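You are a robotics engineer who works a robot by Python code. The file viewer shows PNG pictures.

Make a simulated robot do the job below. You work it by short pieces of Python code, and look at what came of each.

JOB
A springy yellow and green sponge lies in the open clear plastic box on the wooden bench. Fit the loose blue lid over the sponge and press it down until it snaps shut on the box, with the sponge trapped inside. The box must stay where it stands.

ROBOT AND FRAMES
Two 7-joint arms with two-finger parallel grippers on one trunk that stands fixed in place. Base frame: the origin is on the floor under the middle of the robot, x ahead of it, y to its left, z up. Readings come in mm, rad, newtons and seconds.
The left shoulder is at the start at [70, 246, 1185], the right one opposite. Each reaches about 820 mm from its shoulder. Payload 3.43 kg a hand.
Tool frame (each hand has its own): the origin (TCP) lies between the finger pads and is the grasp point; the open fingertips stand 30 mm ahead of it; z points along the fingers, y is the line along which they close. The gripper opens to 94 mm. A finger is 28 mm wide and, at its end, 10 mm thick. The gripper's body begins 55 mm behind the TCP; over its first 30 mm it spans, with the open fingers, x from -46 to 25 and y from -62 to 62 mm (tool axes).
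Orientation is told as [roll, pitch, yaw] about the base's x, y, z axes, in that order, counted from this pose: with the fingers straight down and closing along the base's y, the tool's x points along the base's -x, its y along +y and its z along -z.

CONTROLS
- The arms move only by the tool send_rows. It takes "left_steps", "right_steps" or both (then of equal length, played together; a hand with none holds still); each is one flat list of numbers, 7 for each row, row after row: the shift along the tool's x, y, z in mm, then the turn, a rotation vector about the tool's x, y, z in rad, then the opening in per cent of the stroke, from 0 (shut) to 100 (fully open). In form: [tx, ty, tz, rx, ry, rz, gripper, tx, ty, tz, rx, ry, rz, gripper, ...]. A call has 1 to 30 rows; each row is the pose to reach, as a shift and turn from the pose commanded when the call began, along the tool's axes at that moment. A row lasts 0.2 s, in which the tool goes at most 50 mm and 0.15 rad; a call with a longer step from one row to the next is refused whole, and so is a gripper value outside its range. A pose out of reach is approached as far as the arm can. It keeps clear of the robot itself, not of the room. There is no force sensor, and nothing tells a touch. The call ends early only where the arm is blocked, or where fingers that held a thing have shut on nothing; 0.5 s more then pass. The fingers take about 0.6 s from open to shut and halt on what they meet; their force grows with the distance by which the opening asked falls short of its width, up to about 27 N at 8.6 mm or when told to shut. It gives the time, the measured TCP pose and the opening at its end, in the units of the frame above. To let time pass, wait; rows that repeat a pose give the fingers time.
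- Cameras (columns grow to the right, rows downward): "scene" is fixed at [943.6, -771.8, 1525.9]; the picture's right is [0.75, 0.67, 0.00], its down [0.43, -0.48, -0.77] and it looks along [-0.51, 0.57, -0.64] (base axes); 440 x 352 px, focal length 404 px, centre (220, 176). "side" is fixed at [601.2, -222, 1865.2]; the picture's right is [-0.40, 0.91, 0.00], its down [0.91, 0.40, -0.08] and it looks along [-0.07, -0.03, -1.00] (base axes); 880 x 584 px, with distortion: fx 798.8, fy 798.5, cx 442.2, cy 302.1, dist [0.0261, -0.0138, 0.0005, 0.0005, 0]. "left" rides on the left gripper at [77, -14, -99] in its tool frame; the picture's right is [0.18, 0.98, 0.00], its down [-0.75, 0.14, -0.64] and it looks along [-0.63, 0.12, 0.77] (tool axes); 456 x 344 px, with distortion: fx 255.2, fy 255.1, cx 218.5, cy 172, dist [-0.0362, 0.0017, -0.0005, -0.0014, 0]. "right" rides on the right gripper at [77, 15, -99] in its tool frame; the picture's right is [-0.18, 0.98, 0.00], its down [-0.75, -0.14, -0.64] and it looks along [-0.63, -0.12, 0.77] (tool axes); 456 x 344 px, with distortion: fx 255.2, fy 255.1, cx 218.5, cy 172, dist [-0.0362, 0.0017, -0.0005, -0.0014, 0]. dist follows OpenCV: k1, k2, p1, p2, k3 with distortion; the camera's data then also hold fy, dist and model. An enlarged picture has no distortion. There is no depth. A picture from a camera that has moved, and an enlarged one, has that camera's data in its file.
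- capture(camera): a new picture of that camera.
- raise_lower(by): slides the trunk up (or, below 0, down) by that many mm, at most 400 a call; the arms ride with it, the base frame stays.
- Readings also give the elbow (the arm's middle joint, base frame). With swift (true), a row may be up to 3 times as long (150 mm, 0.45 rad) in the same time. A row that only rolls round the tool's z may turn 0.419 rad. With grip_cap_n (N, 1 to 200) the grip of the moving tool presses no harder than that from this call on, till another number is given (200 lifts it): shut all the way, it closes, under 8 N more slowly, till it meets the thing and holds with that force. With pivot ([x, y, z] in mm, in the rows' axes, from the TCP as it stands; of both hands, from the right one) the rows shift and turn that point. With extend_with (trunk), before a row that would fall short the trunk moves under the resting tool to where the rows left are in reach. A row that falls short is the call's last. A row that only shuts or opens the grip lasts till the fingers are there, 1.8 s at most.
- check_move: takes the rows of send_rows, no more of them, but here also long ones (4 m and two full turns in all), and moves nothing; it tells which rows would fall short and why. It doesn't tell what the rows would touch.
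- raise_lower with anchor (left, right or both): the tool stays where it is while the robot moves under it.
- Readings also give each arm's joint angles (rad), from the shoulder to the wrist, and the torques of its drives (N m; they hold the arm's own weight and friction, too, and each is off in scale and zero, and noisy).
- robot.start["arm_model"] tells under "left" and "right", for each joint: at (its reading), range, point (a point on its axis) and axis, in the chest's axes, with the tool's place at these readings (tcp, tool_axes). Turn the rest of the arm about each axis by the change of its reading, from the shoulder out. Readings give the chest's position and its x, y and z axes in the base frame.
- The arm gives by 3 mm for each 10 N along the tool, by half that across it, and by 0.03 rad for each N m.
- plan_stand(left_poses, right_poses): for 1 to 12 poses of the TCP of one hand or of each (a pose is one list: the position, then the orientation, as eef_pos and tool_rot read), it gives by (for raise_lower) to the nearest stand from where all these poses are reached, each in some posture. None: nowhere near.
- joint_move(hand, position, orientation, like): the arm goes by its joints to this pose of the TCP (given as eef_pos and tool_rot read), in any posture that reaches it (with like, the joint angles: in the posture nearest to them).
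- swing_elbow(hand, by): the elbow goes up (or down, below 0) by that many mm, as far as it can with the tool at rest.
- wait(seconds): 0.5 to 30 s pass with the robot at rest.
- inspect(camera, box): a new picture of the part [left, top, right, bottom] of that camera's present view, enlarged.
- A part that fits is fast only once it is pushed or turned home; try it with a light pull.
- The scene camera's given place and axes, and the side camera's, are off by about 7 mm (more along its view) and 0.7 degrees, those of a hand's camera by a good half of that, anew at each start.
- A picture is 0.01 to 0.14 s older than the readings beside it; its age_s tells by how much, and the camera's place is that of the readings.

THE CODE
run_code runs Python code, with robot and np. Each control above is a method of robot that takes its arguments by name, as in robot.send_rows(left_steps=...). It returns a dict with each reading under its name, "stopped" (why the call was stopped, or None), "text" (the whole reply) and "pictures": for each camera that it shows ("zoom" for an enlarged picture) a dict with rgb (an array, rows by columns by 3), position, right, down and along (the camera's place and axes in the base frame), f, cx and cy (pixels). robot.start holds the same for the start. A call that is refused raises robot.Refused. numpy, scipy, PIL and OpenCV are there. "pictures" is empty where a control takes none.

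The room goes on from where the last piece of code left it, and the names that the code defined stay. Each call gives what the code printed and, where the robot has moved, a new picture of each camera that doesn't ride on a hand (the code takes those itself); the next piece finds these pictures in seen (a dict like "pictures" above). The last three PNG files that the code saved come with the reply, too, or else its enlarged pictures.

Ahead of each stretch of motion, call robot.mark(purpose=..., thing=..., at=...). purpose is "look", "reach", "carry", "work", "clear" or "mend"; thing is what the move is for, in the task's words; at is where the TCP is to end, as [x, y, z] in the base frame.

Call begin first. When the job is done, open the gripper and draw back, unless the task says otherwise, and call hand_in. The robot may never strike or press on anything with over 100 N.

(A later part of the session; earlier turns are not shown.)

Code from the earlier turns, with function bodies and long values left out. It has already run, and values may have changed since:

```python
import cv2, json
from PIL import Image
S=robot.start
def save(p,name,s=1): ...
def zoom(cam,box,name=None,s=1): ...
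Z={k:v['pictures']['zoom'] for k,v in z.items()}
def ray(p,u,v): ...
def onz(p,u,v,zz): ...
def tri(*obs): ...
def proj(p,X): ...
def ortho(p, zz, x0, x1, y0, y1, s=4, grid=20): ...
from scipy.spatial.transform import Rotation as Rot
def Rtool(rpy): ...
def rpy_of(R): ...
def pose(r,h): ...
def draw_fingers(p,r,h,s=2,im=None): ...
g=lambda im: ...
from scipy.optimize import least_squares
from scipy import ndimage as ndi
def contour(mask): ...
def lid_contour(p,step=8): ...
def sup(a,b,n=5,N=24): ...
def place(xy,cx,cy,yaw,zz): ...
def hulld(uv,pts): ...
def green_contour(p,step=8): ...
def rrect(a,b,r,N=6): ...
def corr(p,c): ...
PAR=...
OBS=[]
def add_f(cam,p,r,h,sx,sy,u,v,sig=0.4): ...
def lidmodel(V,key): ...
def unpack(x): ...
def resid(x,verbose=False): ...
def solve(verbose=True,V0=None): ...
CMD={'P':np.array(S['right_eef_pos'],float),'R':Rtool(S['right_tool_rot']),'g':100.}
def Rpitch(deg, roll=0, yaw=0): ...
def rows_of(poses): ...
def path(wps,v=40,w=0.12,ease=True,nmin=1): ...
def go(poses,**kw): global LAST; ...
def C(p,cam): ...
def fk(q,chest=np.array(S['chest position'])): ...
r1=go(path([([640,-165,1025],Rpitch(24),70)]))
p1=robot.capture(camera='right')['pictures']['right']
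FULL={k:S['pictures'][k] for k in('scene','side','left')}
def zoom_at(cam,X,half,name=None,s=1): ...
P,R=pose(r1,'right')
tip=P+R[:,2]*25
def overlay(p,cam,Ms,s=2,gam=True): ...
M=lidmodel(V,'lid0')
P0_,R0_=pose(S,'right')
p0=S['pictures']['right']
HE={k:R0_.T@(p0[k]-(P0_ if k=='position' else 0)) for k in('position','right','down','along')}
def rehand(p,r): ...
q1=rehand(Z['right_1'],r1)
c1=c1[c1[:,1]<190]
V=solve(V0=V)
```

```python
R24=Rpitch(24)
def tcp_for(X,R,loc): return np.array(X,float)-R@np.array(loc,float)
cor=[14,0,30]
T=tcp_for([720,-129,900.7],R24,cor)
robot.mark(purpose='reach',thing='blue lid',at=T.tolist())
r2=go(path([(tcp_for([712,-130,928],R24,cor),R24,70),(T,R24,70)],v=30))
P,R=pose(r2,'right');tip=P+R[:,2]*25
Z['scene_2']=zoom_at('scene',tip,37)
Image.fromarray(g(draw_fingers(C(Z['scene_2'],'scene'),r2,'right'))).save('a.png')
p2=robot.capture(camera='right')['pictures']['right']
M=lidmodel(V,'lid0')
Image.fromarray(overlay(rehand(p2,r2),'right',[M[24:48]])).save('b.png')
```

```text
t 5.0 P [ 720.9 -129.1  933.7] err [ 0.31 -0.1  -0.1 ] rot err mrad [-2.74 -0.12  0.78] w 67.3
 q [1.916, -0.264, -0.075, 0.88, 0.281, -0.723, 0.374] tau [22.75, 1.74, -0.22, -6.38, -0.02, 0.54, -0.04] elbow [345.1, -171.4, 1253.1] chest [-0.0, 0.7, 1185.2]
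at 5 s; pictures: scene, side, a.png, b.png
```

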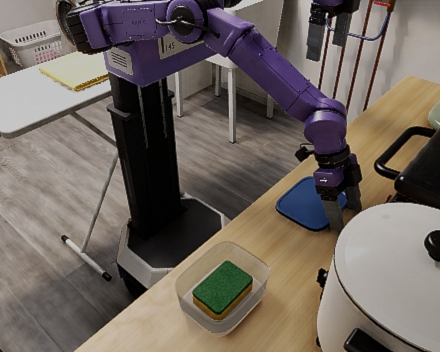

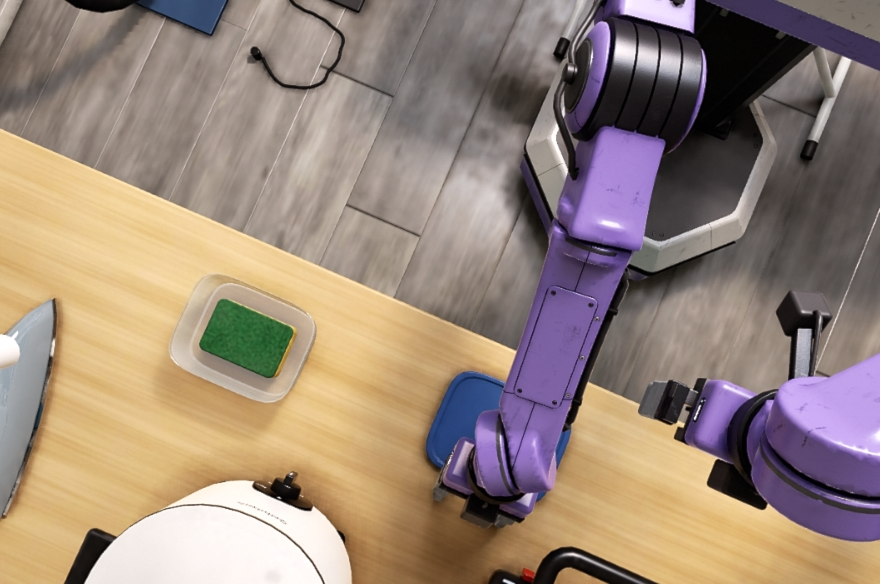

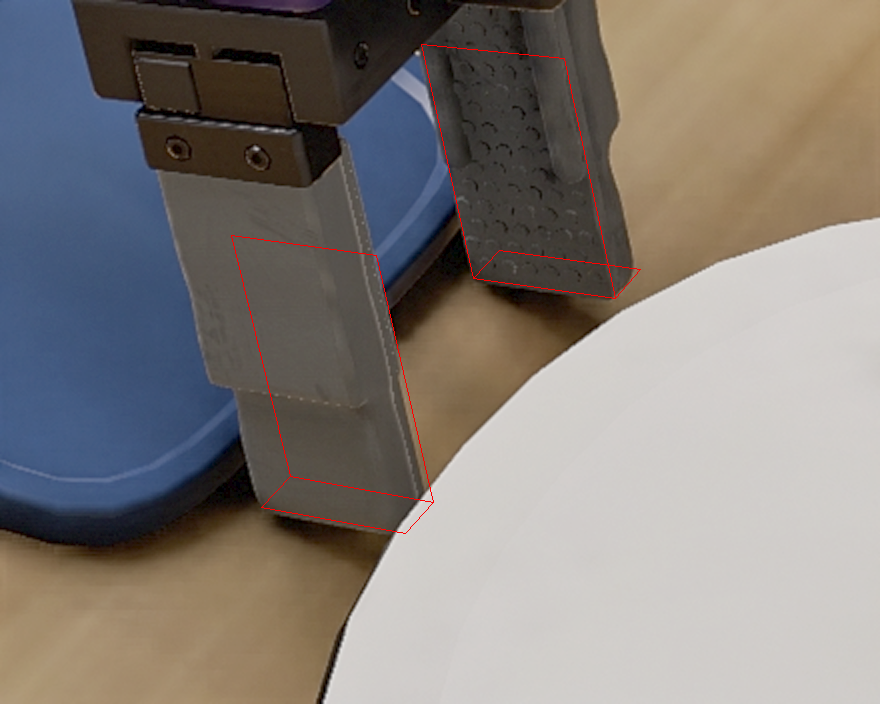

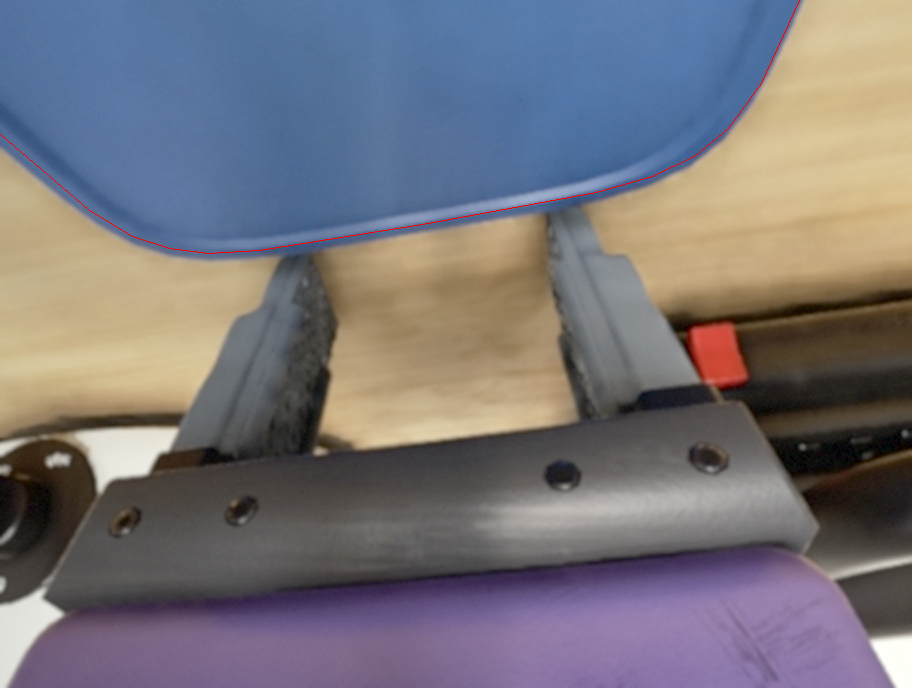

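```python
Z['right_2']=zoom('right',[0,0,420,300])
q2=rehand(Z['right_2'],r2);q2['nz']='n2';PAR['n2']=(np.zeros(6),[.8,.8,.8,2,2,2])
c2=lid_contour(q2);c2=c2[abs(hulld(proj(C(q2,'right'),M),c2))<7];print(len(c2))
OBS.append(('lid','right',q2,('lid0',c2)))
add_f('scene',Z['scene_2'],r2,'right',1,1,474/2,279/2,.7);add_f('scene',Z['scene_2'],r2,'right',-1,1,613/2,300/2,.7)
T=CMD['P']+[-75,0,0]
robot.mark(purpose='work',thing='blue lid',at=T.tolist())
r3=go(path([(T,R24,70)],v=12))
save(robot.capture(camera='right')['pictures']['right'],'a.png',2)
```

```text
53
t 7.2 P [ 646.2 -128.9  934.2] err [0.61 0.1  0.4 ] rot err mrad [-1.82 -2.12  1.18] w 67.3
 q [2.192, -0.284, 0.031, 1.389, 0.175, -0.433, 0.332] tau [19.97, 2.4, -0.49, -5.69, 0.06, 0.36, 0.05] elbow [314.0, -163.0, 1321.6] chest [-0.1, 0.7, 1185.5]
at 7 s; pictures: scene, side, a.png
```

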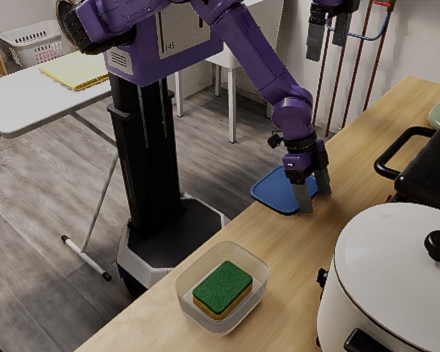

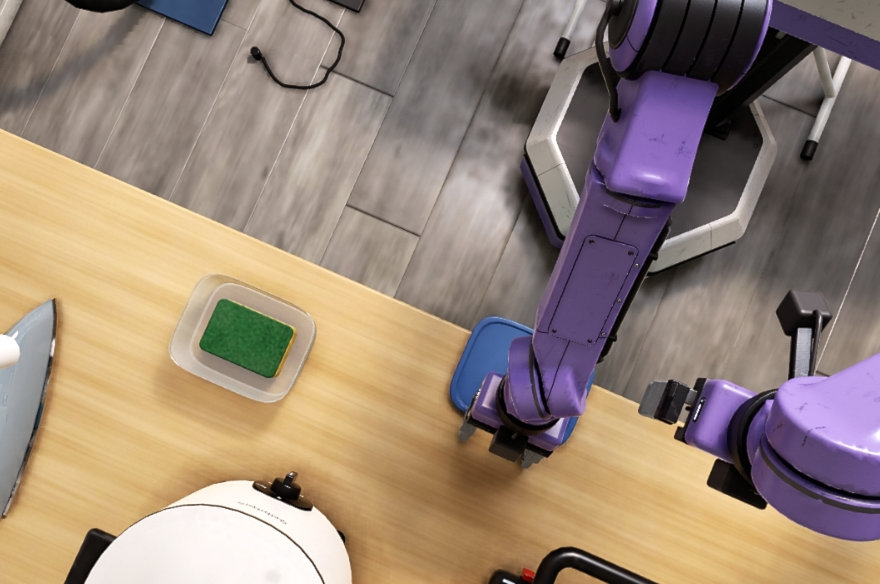

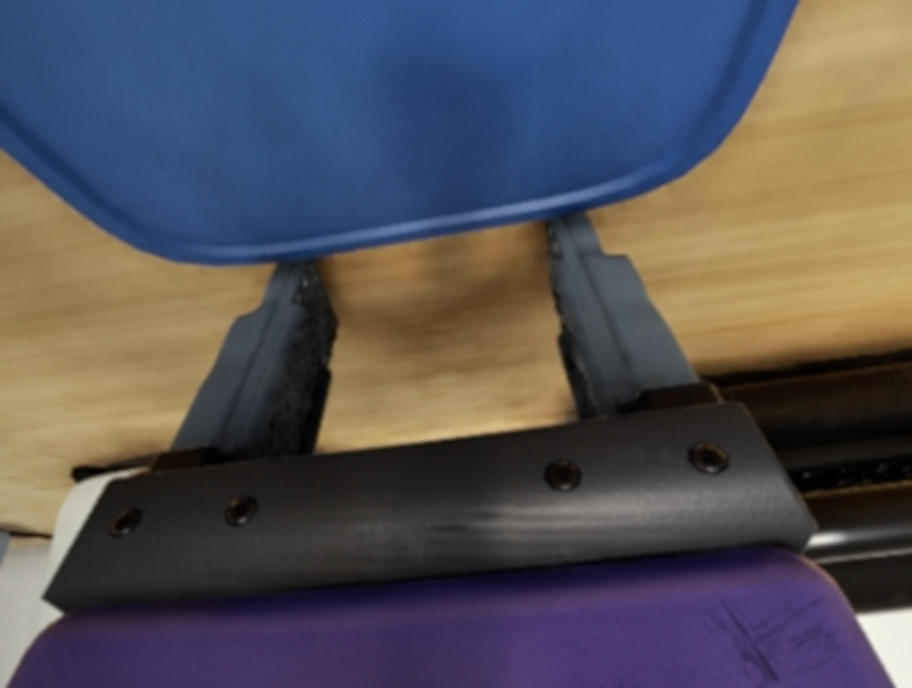

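```python
V=solve(False,V)
Z['side_3']=zoom_at('side',[579,-129,905],110,'a.png');Z['scene_3']=zoom_at('scene',[579,-129,905],50,'b.png',2)
save(robot.capture(camera='left')['pictures']['left'],'c.png',2)
```

```text
scene [4.347, -4.132, 12.036, 9.016, -3.894, 2.404] +- [1.93 1.91 1.29 2.31 2.34 1.45]
side [-1.211, -1.274, 7.09, 4.524, 1.572, 8.257] +- [2.35 2.59 1.07 2.88 2.7  1.67]
left [2.209, -4.956, 10.844, -3.547, 2.114, -6.76] +- [0.4  0.52 0.79 1.97 2.11 2.42]
right [0.081, -0.348, -4.185, 7.128, 1.22, 3.112] +- [0.27 0.49 0.68 1.67 0.92 1.4 ]
fing [13.793, 0.596, 29.72] +- [0.14 0.19 0.47]
zb [898.447] +- [0.69]
lid [62.28, 77.726, 8.949] +- [0.14 0.15 0.4 ]
lid0 [649.617, -129.042, 0.001] +- [0.38 0.39 0.  ]
sp [659.697, -444.098, 0.001, 32.12, 46.932, 7.648, 933.592, 5.423] +- [0.59 0.34 0.   0.13 0.14 0.56 0.82 0.47]
rim [659.675, -443.949, 0.01, 59.099, 74.241, 954.804] +- [0.59 0.34 0.   0.16 0.17 0.77]
edge [552.0, -0.0] +- [20.    0.02]
n1 [0.016, -0.016, -0.429, 0.424, 0.113, -0.139] +- [0.51 0.51 0.61 1.74 1.79 1.82]
n2 [-0.018, -0.974, -0.208, 0.785, 0.047, -0.15] +- [0.5  0.52 0.62 1.92 1.93 1.87]
at 7 s; pictures: a.png, b.png, c.png
```

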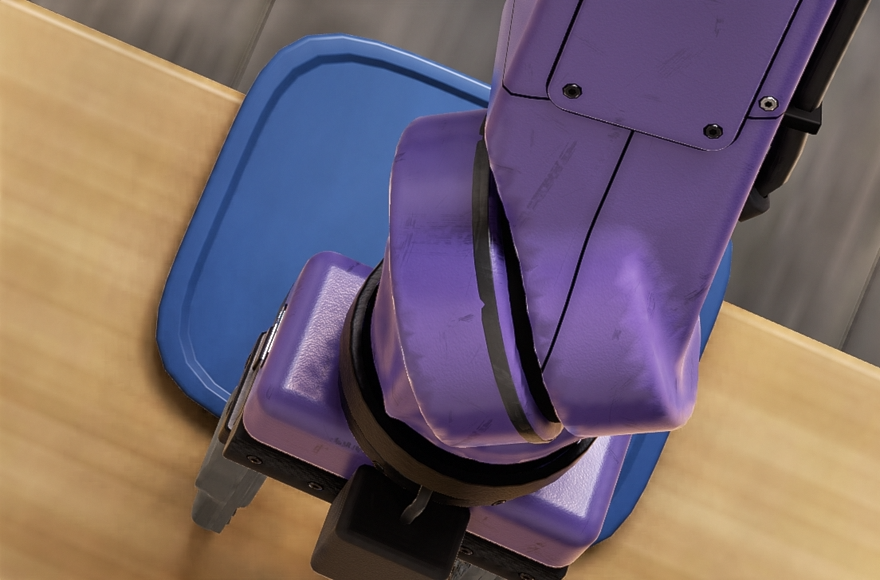

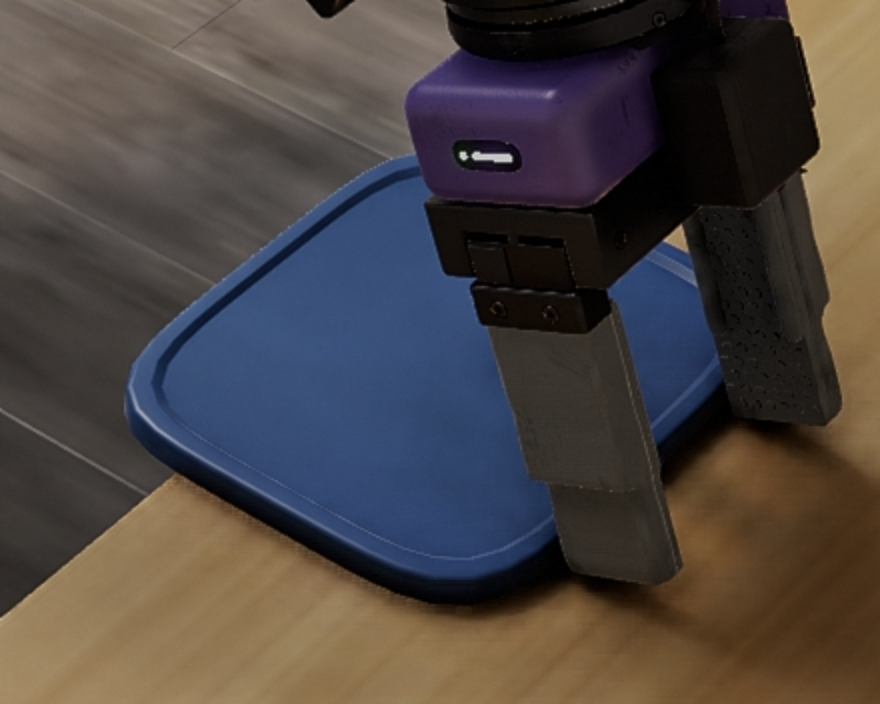

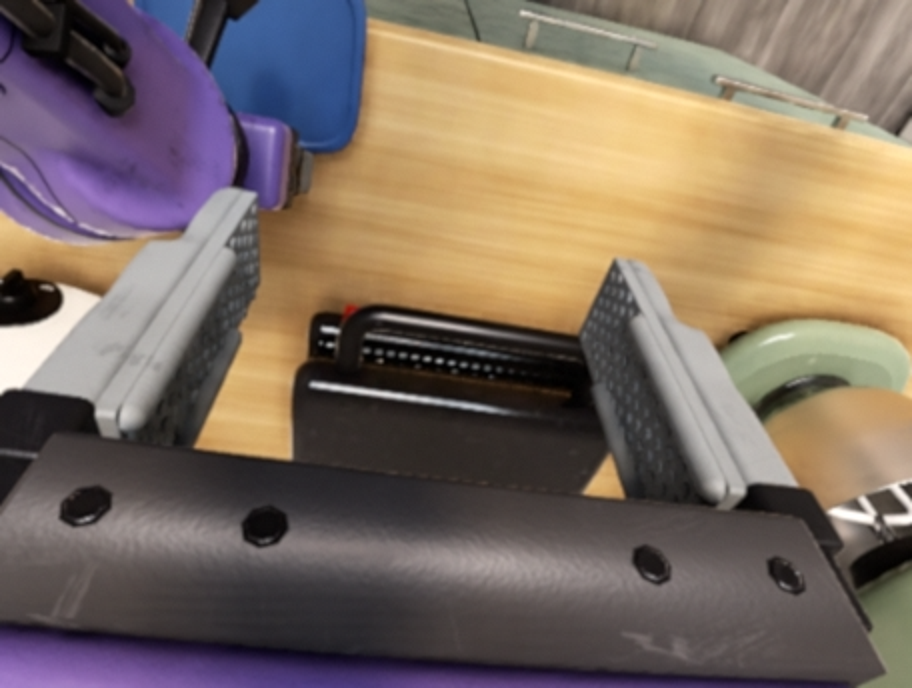

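```python
def blue_contour(p,step=6):
    im=cv2.GaussianBlur(p['rgb'].astype(np.float32),(0,0),0.8)
    sc=(im[...,2]-im[...,0])/(im.sum(2)+20);gr=(im[...,1]-im[...,0])/(im.sum(2)+20)
    m=ndi.binary_opening((sc>0.07)&(gr>0.0),iterations=2)
    cs,_=cv2.findContours(m.astype(np.uint8),cv2.RETR_EXTERNAL,cv2.CHAIN_APPROX_NONE)
    out=[];ts=np.arange(-5,5.01,.25);H,W=sc.shape
    for c in cs:
        if cv2.contourArea(c)<400: continue
        c=c[:,0,:].astype(float);c=ndi.gaussian_filter1d(c,3,axis=0,mode='wrap');t=np.roll(c,-1,0)-np.roll(c,1,0)
        n=np.c_[-t[:,1],t[:,0]];n/=np.linalg.norm(n,axis=1)[:,None]+1e-9
        for q,mm in zip(c[::step],n[::step]):
            e=q+6*mm
            if not(3<e[0]<W-3 and 3<e[1]<H-3):continue
            if sc[int(e[1]),int(e[0])]>0.03:continue
            pts=q+ts[:,None]*mm
            v=ndi.map_coordinates(im[...,0]-0.6*im[...,2],[pts[:,1],pts[:,0]],order=1)
            out.append(pts[np.argmax(ndi.gaussian_filter1d(v,3,order=1))]+0.5)
    return np.array(out)
def lid_local():
    a,b,h=V['lid']
    return np.vstack([place(sup(a,b),0,0,0,0),place(sup(a,b),0,0,0,h-1),place(sup(a-1,b-1),0,0,0,h)])
def lid_world(x): return x[:3]+lid_local()@Rot.from_euler('xyz',x[3:],degrees=True).as_matrix().T
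def fit_lid(views,x0,sig=(10,10,10,5,5,5),gate=(6,2,1)):
    x0=np.array(x0,float);x=x0.copy();data=[(C(p,cam),blue_contour(p)) for p,cam in views]
    def err(x,q,pts):
        M=lid_world(x);return hulld(proj(q,M),pts)*((M.mean(0)-q['position'])@q['along'])/q['f']
    for gt in gate:
        sel=[(q,pts[abs(err(x,q,pts))<gt]) for q,pts in data]
        f=lambda x:np.concatenate([(x-x0)/np.array(sig)*.4]+[err(x,q,pts)*np.sqrt(30/len(pts)) for q,pts in sel if len(pts)>3])
        x=least_squares(f,x,loss='soft_l1',f_scale=0.2).x
    print('lid',x,[(len(p),round(float(np.median(abs(err(x,q,p)))),2)) for q,p in sel if len(p)])
    return x
L3=fit_lid([(Z['side_3'],'side'),(Z['scene_3'],'scene')],[580,-129,898.5,0,0,0])
def ik(P,R,q0,q2=None):
    def f(q):
        p,r_,J,pts=fk(q);return np.r_[(P-p)/200,Rot.from_matrix(R@r_.T).as_rotvec(),0.001*(q-q0),[] if q2 is None else [q[1]-q2]]
    return least_squares(f,q0).x
RH=Rpitch(90,-90)
for q2_ in(-0.3,-0.1,0.1,0.3,0.6):
    q=ik(np.array([460,-129,905.]),RH,np.array([2,q2_,0.3,2.2,0,1.5,-1.4]),q2_);print(q,fk(q)[3][3],fk(q)[0])
for q2_ in(-0.3,-0.1,0.1,0.3,0.6):
    q=ik(np.array([575,-444,975.]),Rpitch(80,-90),np.array([2,q2_,0.3,2.2,0,1.5,-1.4]),q2_);print(q,fk(q)[3][3],fk(q)[0])
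tail=[([500,-129,902],RH,40),([500,-129,990],RH,0),([580,-444,975],Rpitch(80,-90),0),([550,-444,985],Rpitch(80,-90),0),([600,-444,1030],Rpitch(45,-90),0),([650,-444,1000],Rpitch(15,-90),0)]
for yaw in(0,5,8,12,16):
    pp=path([([648,-129,955],Rpitch(27),68),([612,-129,985],Rpitch(42,-15,yaw),60),([490,-129,965],Rpitch(78,-75,yaw/3),45),([462,-129,903],RH,40)],v=42,w=.125)
    print(yaw,len(pp),robot.check_move(right_steps=rows_of(pp+tail))['text'])
```

```text
lid [ 578.58 -128.96  898.48    0.16   -0.32   -0.08] [(136, 0.19), (63, 0.13)]
[ 1.84 -0.3   0.23  2.1  -0.54  2.38 -2.51] [ 341.97 -153.43 1231.97] [ 460. -129.  905.]
[ 1.79 -0.1   0.31  2.1  -0.8   2.48 -2.77] [ 356.33 -207.56 1219.74] [ 460. -129.  905.]
[ 1.71  0.1   0.41  2.1  -2.19  3.78 -4.16] [ 360.01 -262.78 1199.48] [ 460. -129.  905.]
[ 1.61  0.3   0.53  2.1  -1.2   2.45 -3.15] [ 351.6  -316.91 1170.93] [ 460. -129.  905.]
[ 1.35  0.6   0.81  2.1  -1.36  2.2  -3.3 ] [ 310.3  -391.34 1110.52] [ 460. -129.  905.]
[ 1.74 -0.3  -0.87  1.89 -0.62  1.74 -1.19] [ 352.3  -181.68 1214.45] [ 575. -444.  975.]
[ 1.94 -0.1  -0.67  1.89 -0.77  1.68 -1.41] [ 348.8  -234.88 1267.69] [ 575. -444.  975.]
[ 2.07  0.1  -0.52  1.89 -0.88  1.59 -1.57] [ 333.41 -289.17 1300.84] [ 575. -444.  975.]
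[ 2.18  0.3  -0.41  1.89 -0.95  1.48 -1.71] [ 309.95 -342.38 1318.32] [ 575. -444.  975.]
[ 2.29  0.6  -0.27  1.89 -1.02  1.28 -1.89] [ 264.65 -415.55 1318.97] [ 575. -444.  975.]
0 18 right hand would fall short: row 23, 24 (row 23: joint 5, 7 at its end (1 is at the shoulder); short by 57.0 mm and 0.576 rad; another posture of the arm reaches the last pose; with extend_with the robot looks for a place from which the rows are in reach)
5 19 right hand would fall short: row 24, 25 (row 24: joint 5, 7 at its end (1 is at the shoulder); short by 57.0 mm and 0.576 rad; another posture of the arm reaches the last pose; with extend_with the robot looks for a place from which the rows are in reach)
8 19 every row is in reach
12 19 every row is in reach
16 19 every row is in reach
at 7 s; pictures: scene, side
```

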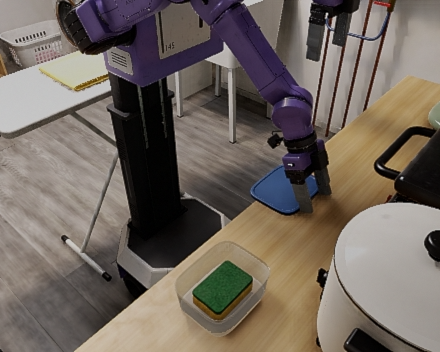

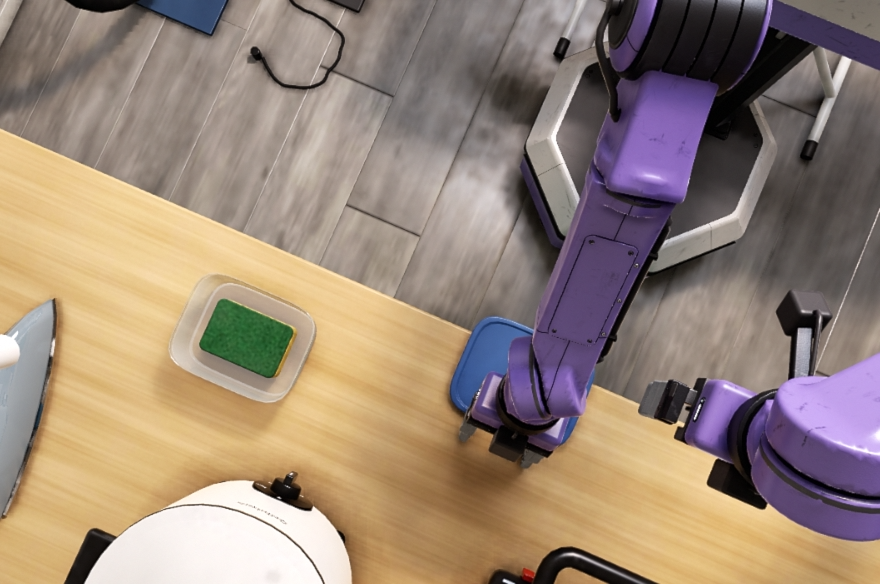

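```python
def hand_pts(P,R,gr):
    w=gr*.47;pts=[]
    for sg in(-1,1):
        for zz,t in((30,10),(8,10),(8,16),(-25,16),(-55,20)):
            for x in(-14,14): pts+=[[x,sg*w,zz],[x,sg*(w+t),zz]]
        for x in(-46,25):
            for zz in(-55,-110): pts.append([x,sg*62,zz])
        for zz in(-70,-130): pts.append([105,15+sg*25,zz])
    return P+np.array(pts)@R.T
def boxdist(X,lo,hi): return np.linalg.norm(np.maximum(np.maximum(np.array(lo)-X,X-np.array(hi)),0),axis=1).min()
pp=path([([649,-129,957],Rpitch(27),68),([612,-129,985],Rpitch(42,-15,13),60),([487,-129,968],Rpitch(78,-75,4),42),([468,-129,903],RH,35)],v=42,w=.125)
print([round(min(boxdist(hand_pts(*a),[516,-207,898],[641,-51,908]),boxdist(hand_pts(*a),[547,-1000,0],[1200,1000,898.5]))) for a in pp])
ck=robot.check_move(right_steps=rows_of(pp+tail))['text'];print(ck)
if 'every row' in ck:
    robot.mark(purpose='reach',thing='blue lid',at=[468,-129,903])
    r4=go(pp)
    save(robot.capture(camera='right')['pictures']['right'],'a.png',2)
```

```text
[12, 23, 31, 36, 39, 39, 36, 33, 31, 29, 27, 26, 25, 24, 23, 19, 14, 17, 21]
every row is in reach
t 13.2 P [ 467.6 -129.5  902.5] err [-0.4 -0.5 -0.5] rot err mrad [ 0.01 -6.2   2.2 ] w 33.1
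 q [1.847, -0.323, 0.211, 2.075, -0.49, 2.335, -2.457] tau [13.79, 1.47, 0.61, 0.29, 0.08, 0.68, 0.05] elbow [343.2, -148.7, 1231.6] chest [-0.1, 1.0, 1185.5]
at 13 s; pictures: scene, side, a.png
```

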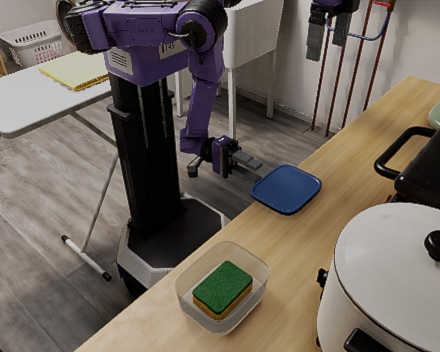

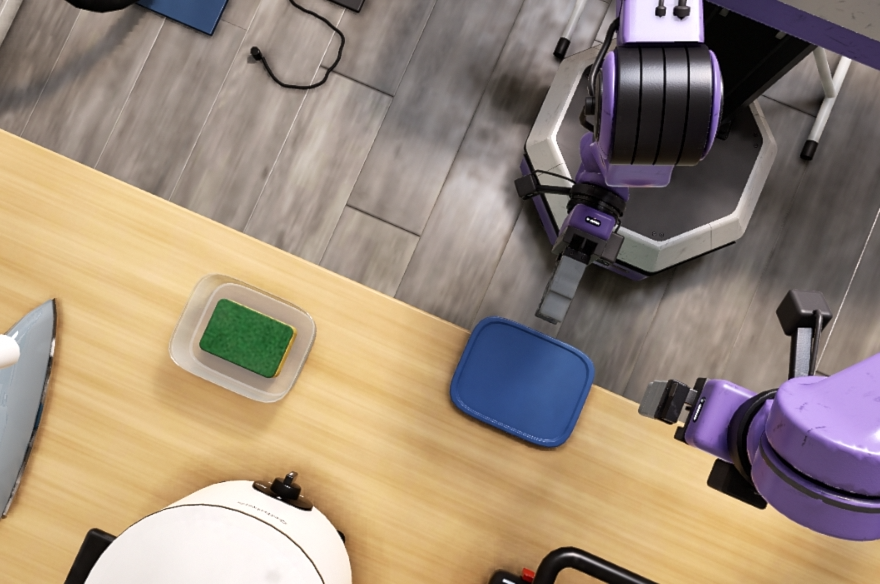

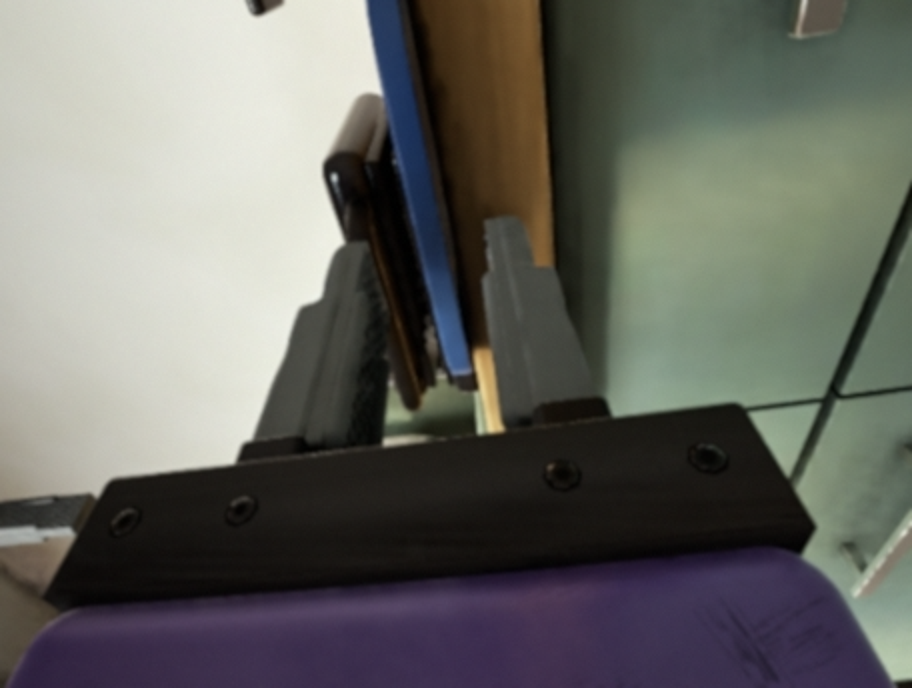

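```python
Z['side_4']=zoom_at('side',[560,-129,905],125);Z['scene_4']=zoom_at('scene',[560,-129,905],55)
Z['right_4']=rehand(zoom('right',[140,70,290,205]),r4)
L4=fit_lid([(Z['side_4'],'side'),(Z['scene_4'],'scene')],[578.6,-129,898.5,0,0,0],sig=(10,10,1,.1,.1,5))
M=lid_world(L4)
im=overlay(Z['right_4'],'right',[M[:24],M[48:]]);Image.fromarray(draw_fingers(C(Z['right_4'],'right'),r4,'right',2,im)).save('a.png')
Image.fromarray(g(Z['right_4']['rgb'])).resize((912,694),Image.BICUBIC).save('b.png')
Image.fromarray(draw_fingers(C(Z['side_4'],'side'),r4,'right',1,overlay(Z['side_4'],'side',[M[24:48]],1))).save('c.png')
```

```text
lid [ 578.45 -128.94  898.34   -0.     -0.03    0.1 ] [(221, 0.15), (84, 0.13)]
at 13 s; pictures: a.png, b.png, c.png
```

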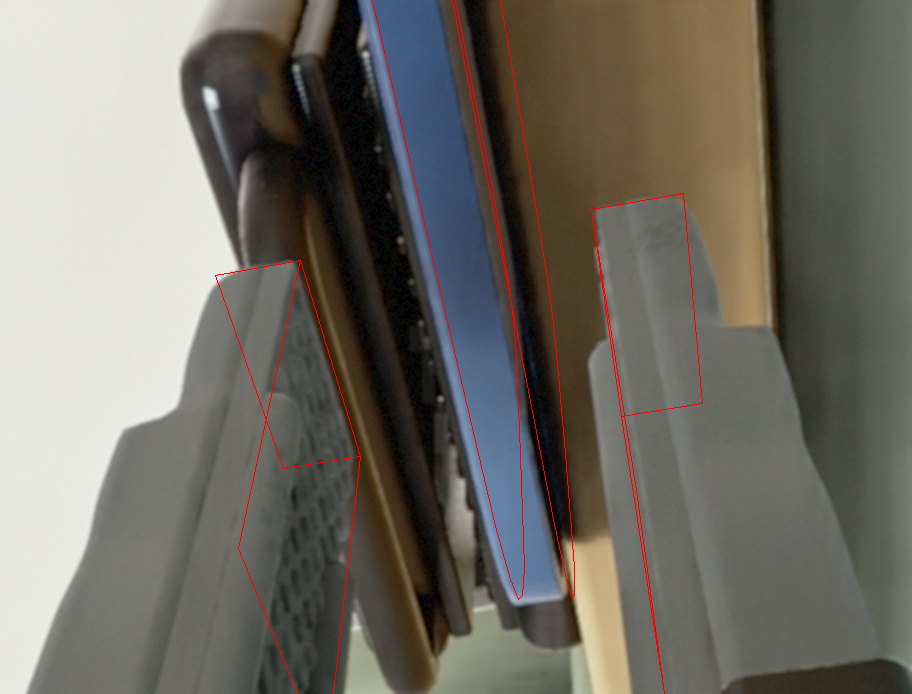

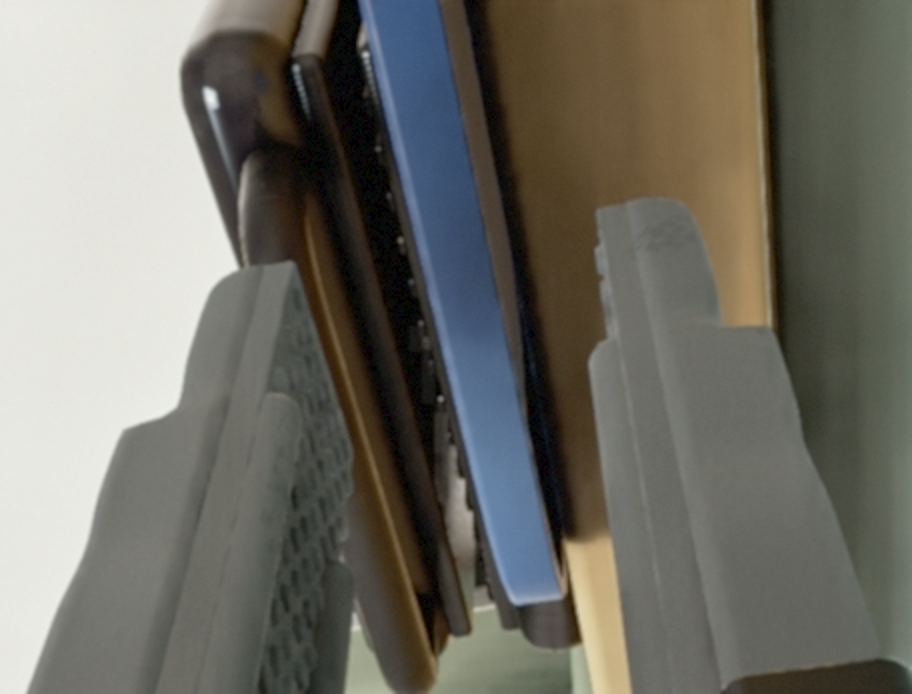

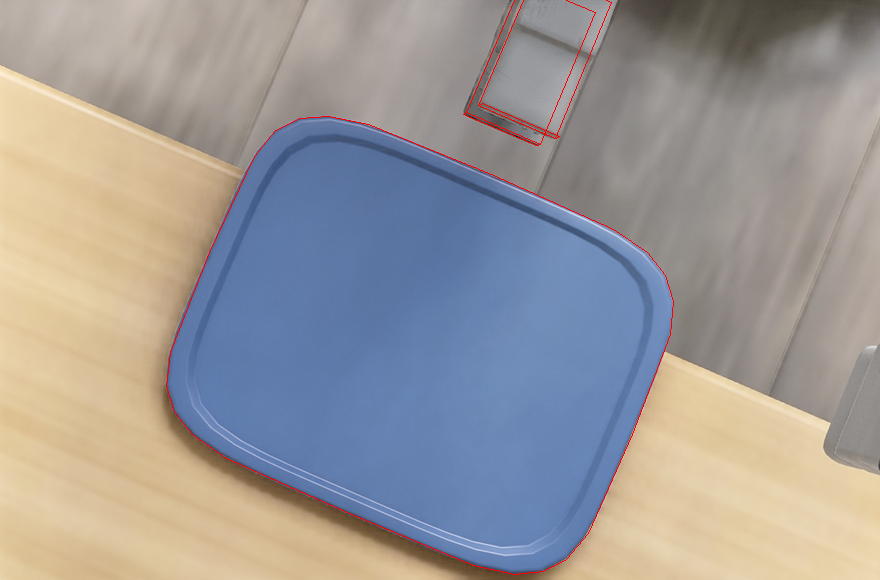

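```python
T=np.array([499.5,-128.7,904.7])
robot.mark(purpose='reach',thing='blue lid',at=T.tolist())
pp=path([(T,RH,26)],v=14)+[(T,RH,0)]
r5=go(pp)
Z['right_5']=rehand(zoom('right',[130,40,300,200]),r5)
Image.fromarray(g(Z['right_5']['rgb'])).resize((912,694),Image.BICUBIC).save('a.png')
Z['side_5']=zoom_at('side',[560,-129,905],125,'b.png');Z['scene_5']=zoom_at('scene',[560,-129,905],55,'c.png',2)
L5=fit_lid([(Z['side_5'],'side'),(Z['scene_5'],'scene')],L4)
```

```text
t 15.1 P [ 499.8 -129.4  904.9] err [ 0.3 -0.7  0.2] rot err mrad [-2.   -7.2  -0.79] w 8.6
 q [1.852, -0.23, 0.232, 2.009, -0.504, 2.22, -2.47] tau [13.99, 1.23, 1.24, -0.21, -0.05, 0.48, -0.06] elbow [344.8, -173.1, 1234.1] chest [0.5, 0.4, 1183.8]
lid [ 578.43 -129.05  898.55   -0.     -0.      0.09] [(210, 0.17), (83, 0.14)]
at 15 s; pictures: scene, side, a.png, b.png, c.png
```

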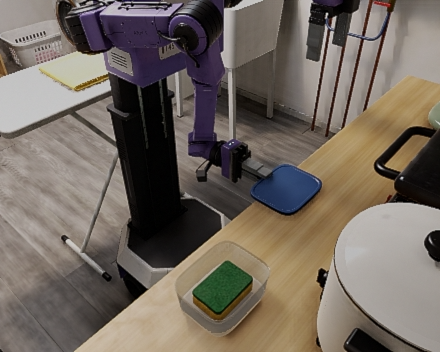

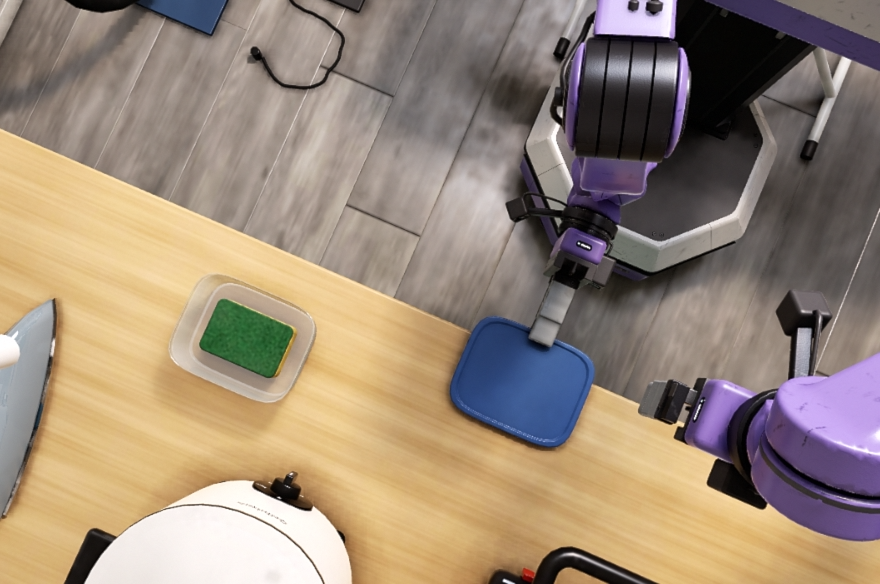

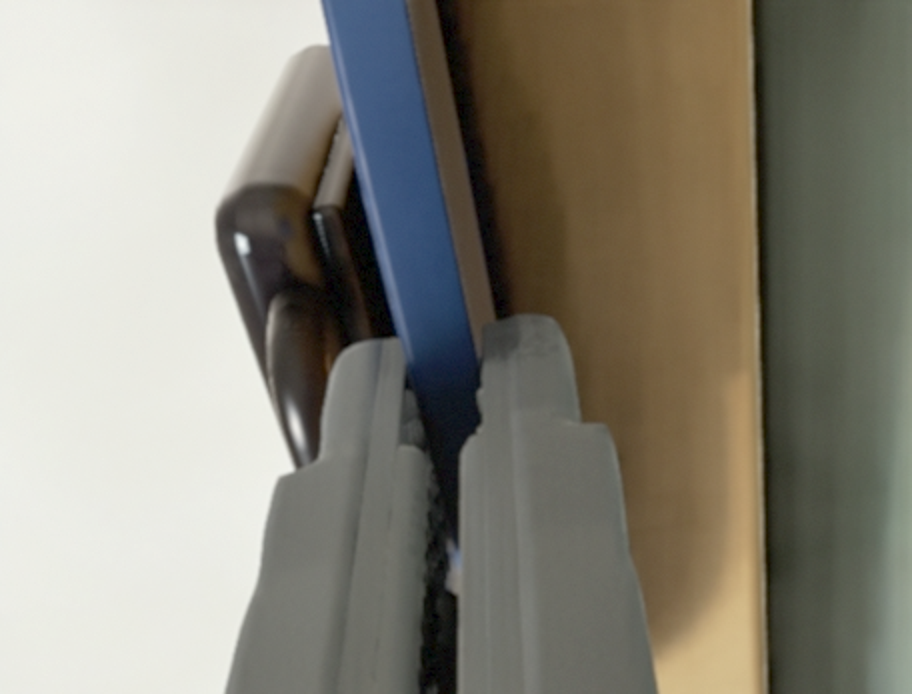

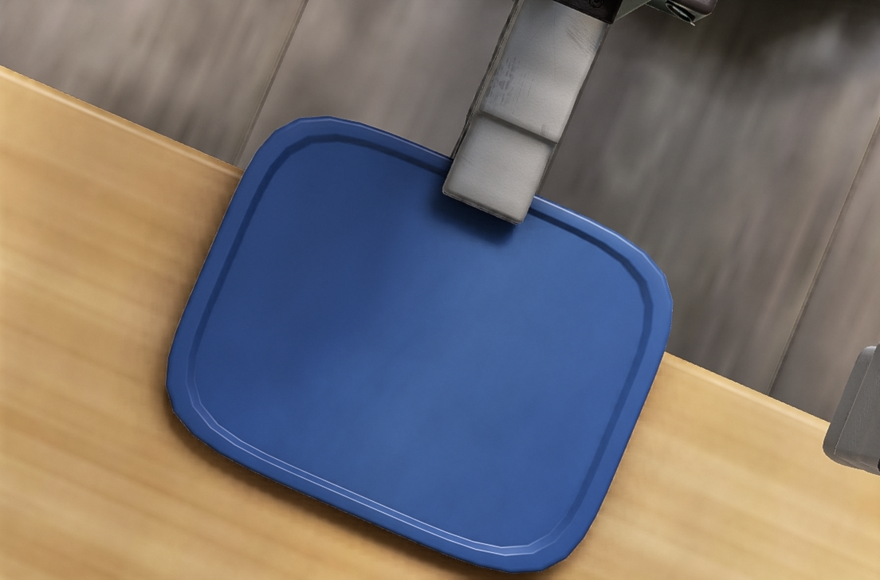

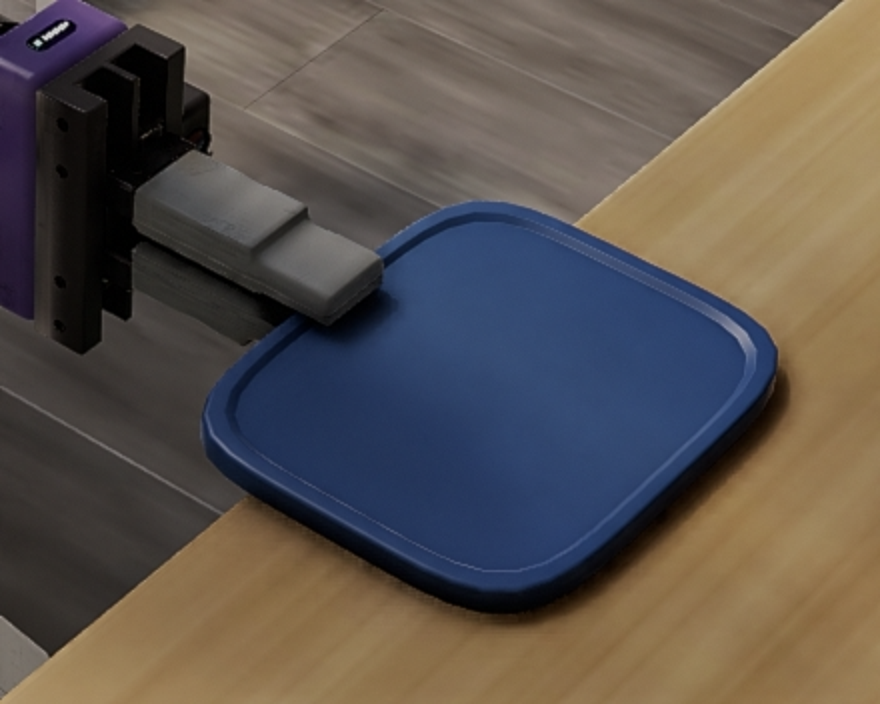

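```python
Z['side_box2']=zoom_at('side',[659.7,-444,955],105);Z['scene_box2']=zoom_at('scene',[659.7,-444,935],62)
Image.fromarray(ortho(C(Z['side_box2'],'side'),955.3,590,730,-530,-360,8,10)).save('a.png')
Image.fromarray(g(ortho(C(Z['scene_box2'],'scene'),955.3,590,730,-530,-360,8,10))).save('b.png')
Z['scene_rimc']=zoom_at('scene',[705,-505,950],25)
Image.fromarray(g(Z['scene_rimc']['rgb'])).resize((880,704),Image.BICUBIC).save('c.png')
```

```text
at 15 s; pictures: a.png, b.png, c.png
```

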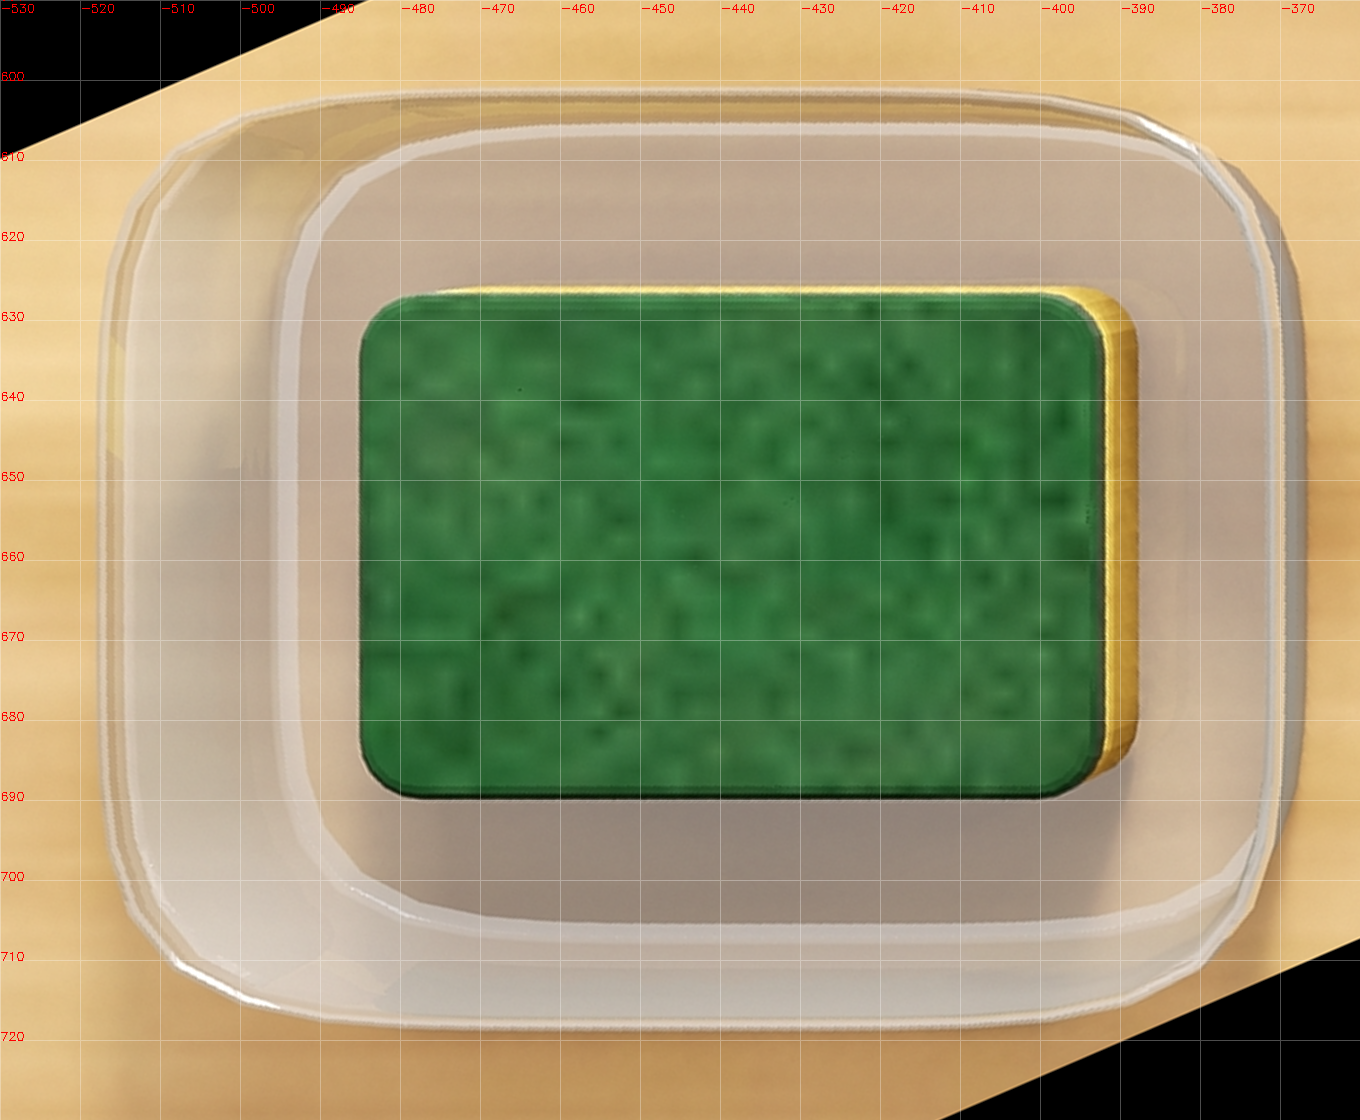

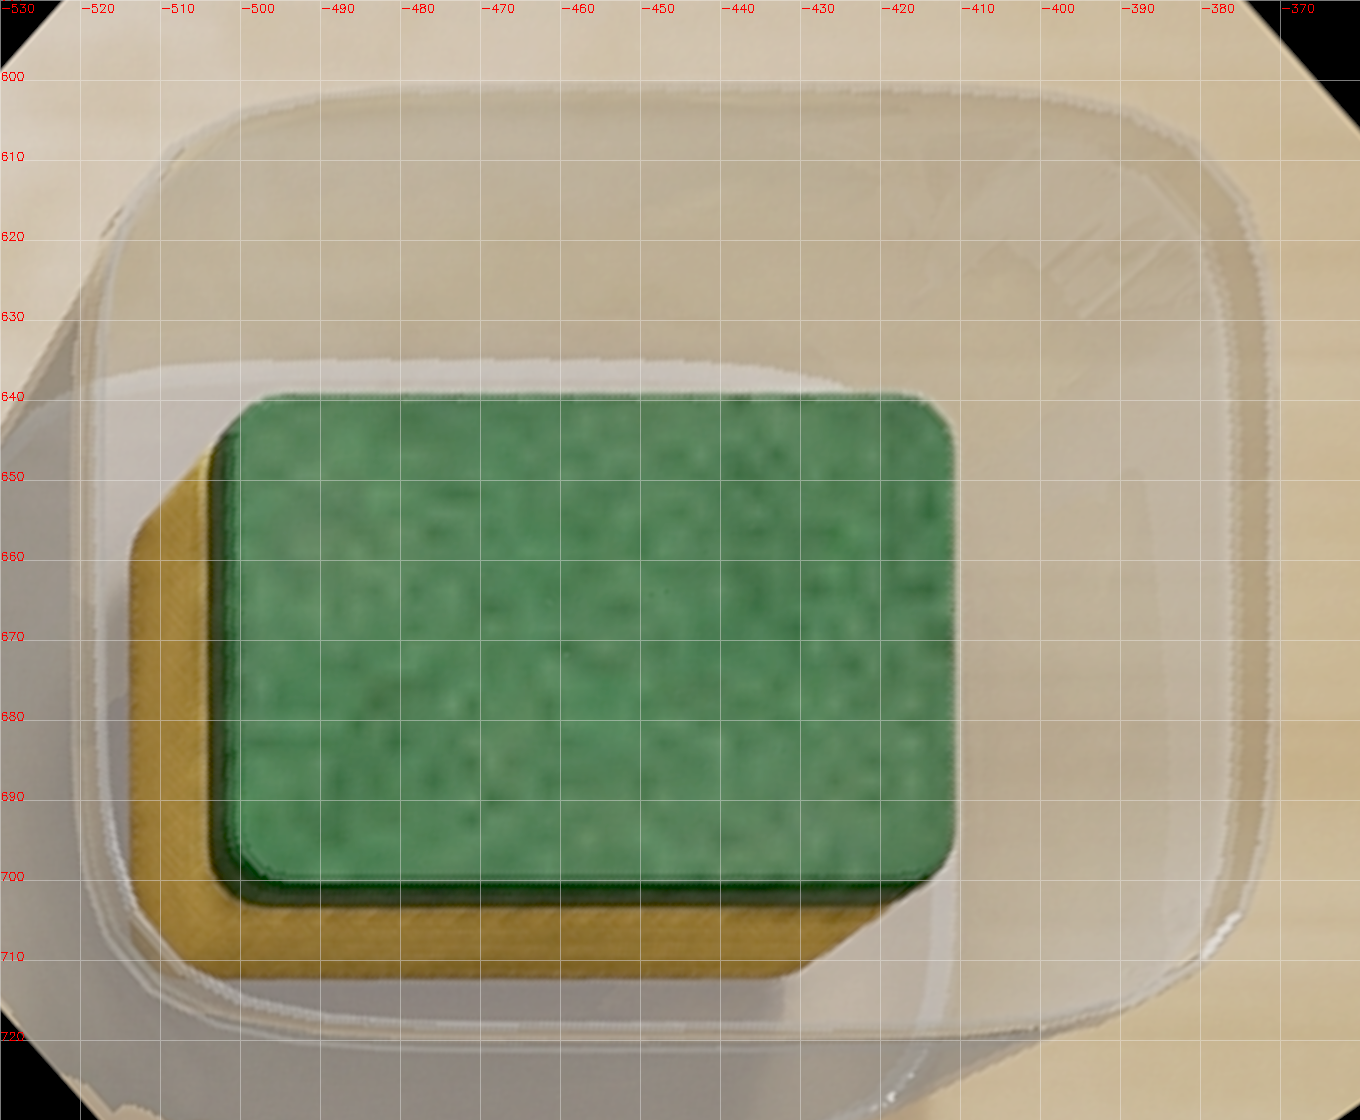

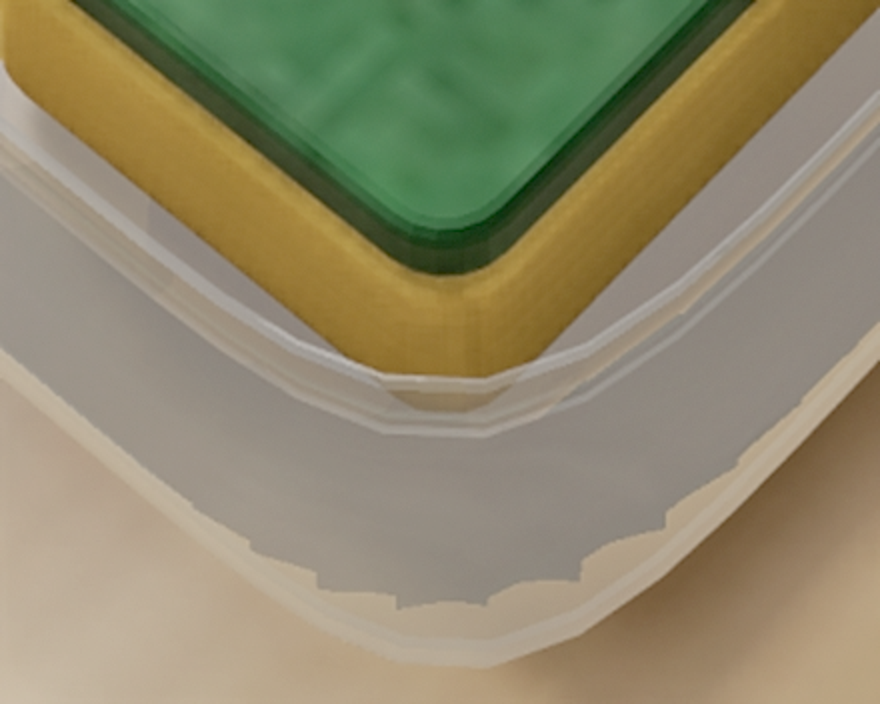

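```python
BOX=np.array([659.9,-444.1,955.3])
P5,R5=pose(r5,'right');LIDLOC=R5.T@(L5[:3]-P5);print(LIDLOC)
T=np.array([581.5,-444.3,990]);R83=Rpitch(83,-90)
pp=path([([501,-135,935],RH,0),([530,-250,992],Rpitch(88,-90),0),([575,-400,997],Rpitch(84,-90),0),(T,R83,0)],v=26)
ck=robot.check_move(right_steps=rows_of(pp))['text'];print(len(pp),ck)
robot.mark(purpose='carry',thing='blue lid',at=T.tolist())
r6=go(pp)
def look(r,n,half=(125,66)):
    Z[f'side_{n}']=zoom_at('side',[650,-444,965],half[0]);Z[f'scene_{n}']=zoom_at('scene',[652,-444,950],half[1])
    Z[f'right_{n}']=rehand(zoom('right',[60,0,380,240]),r)
    return [(Z[f'side_{n}'],'side'),(Z[f'scene_{n}'],'scene')]
vs=look(r6,6)
P,R=pose(r6,'right');print('pred',P+R@LIDLOC)
L6=fit_lid(vs,np.r_[P+R@LIDLOC,0,7,0])
RIMM=place(sup(58.9,73.7),BOX[0],BOX[1],0,BOX[2])
def show(n,L):
    M=lid_world(L)
    Image.fromarray(overlay(Z[f'side_{n}'],'side',[M[24:48],RIMM],1)).save('a.png')
    Image.fromarray(overlay(Z[f'scene_{n}'],'scene',[M[24:48],RIMM],2)).save('b.png')
    Image.fromarray(overlay(Z[f'right_{n}'],'right',[M[:24],RIMM],2)).save('c.png')
show(6,L6)
```

```text
[-0.43  6.91 78.58]
17 every row is in reach
t 18.9 P [ 580.6 -444.6  990.4] err [-0.9 -0.3  0.4] rot err mrad [-2.    1.62  0.2 ] w 8.6
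 q [2.218, 0.354, -0.379, 1.89, -0.97, 1.484, -1.768] tau [15.18, -3.89, 0.01, -3.64, 0.32, 1.09, 0.0] elbow [301.8, -358.4, 1327.4] chest [0.2, 0.6, 1184.6]
pred [ 657.73 -444.19  973.84]
lid [ 659.22 -443.7   974.14    0.33    7.17    0.15] [(227, 0.24), (114, 0.2)]
at 19 s; pictures: scene, side, a.png, b.png, c.png
```

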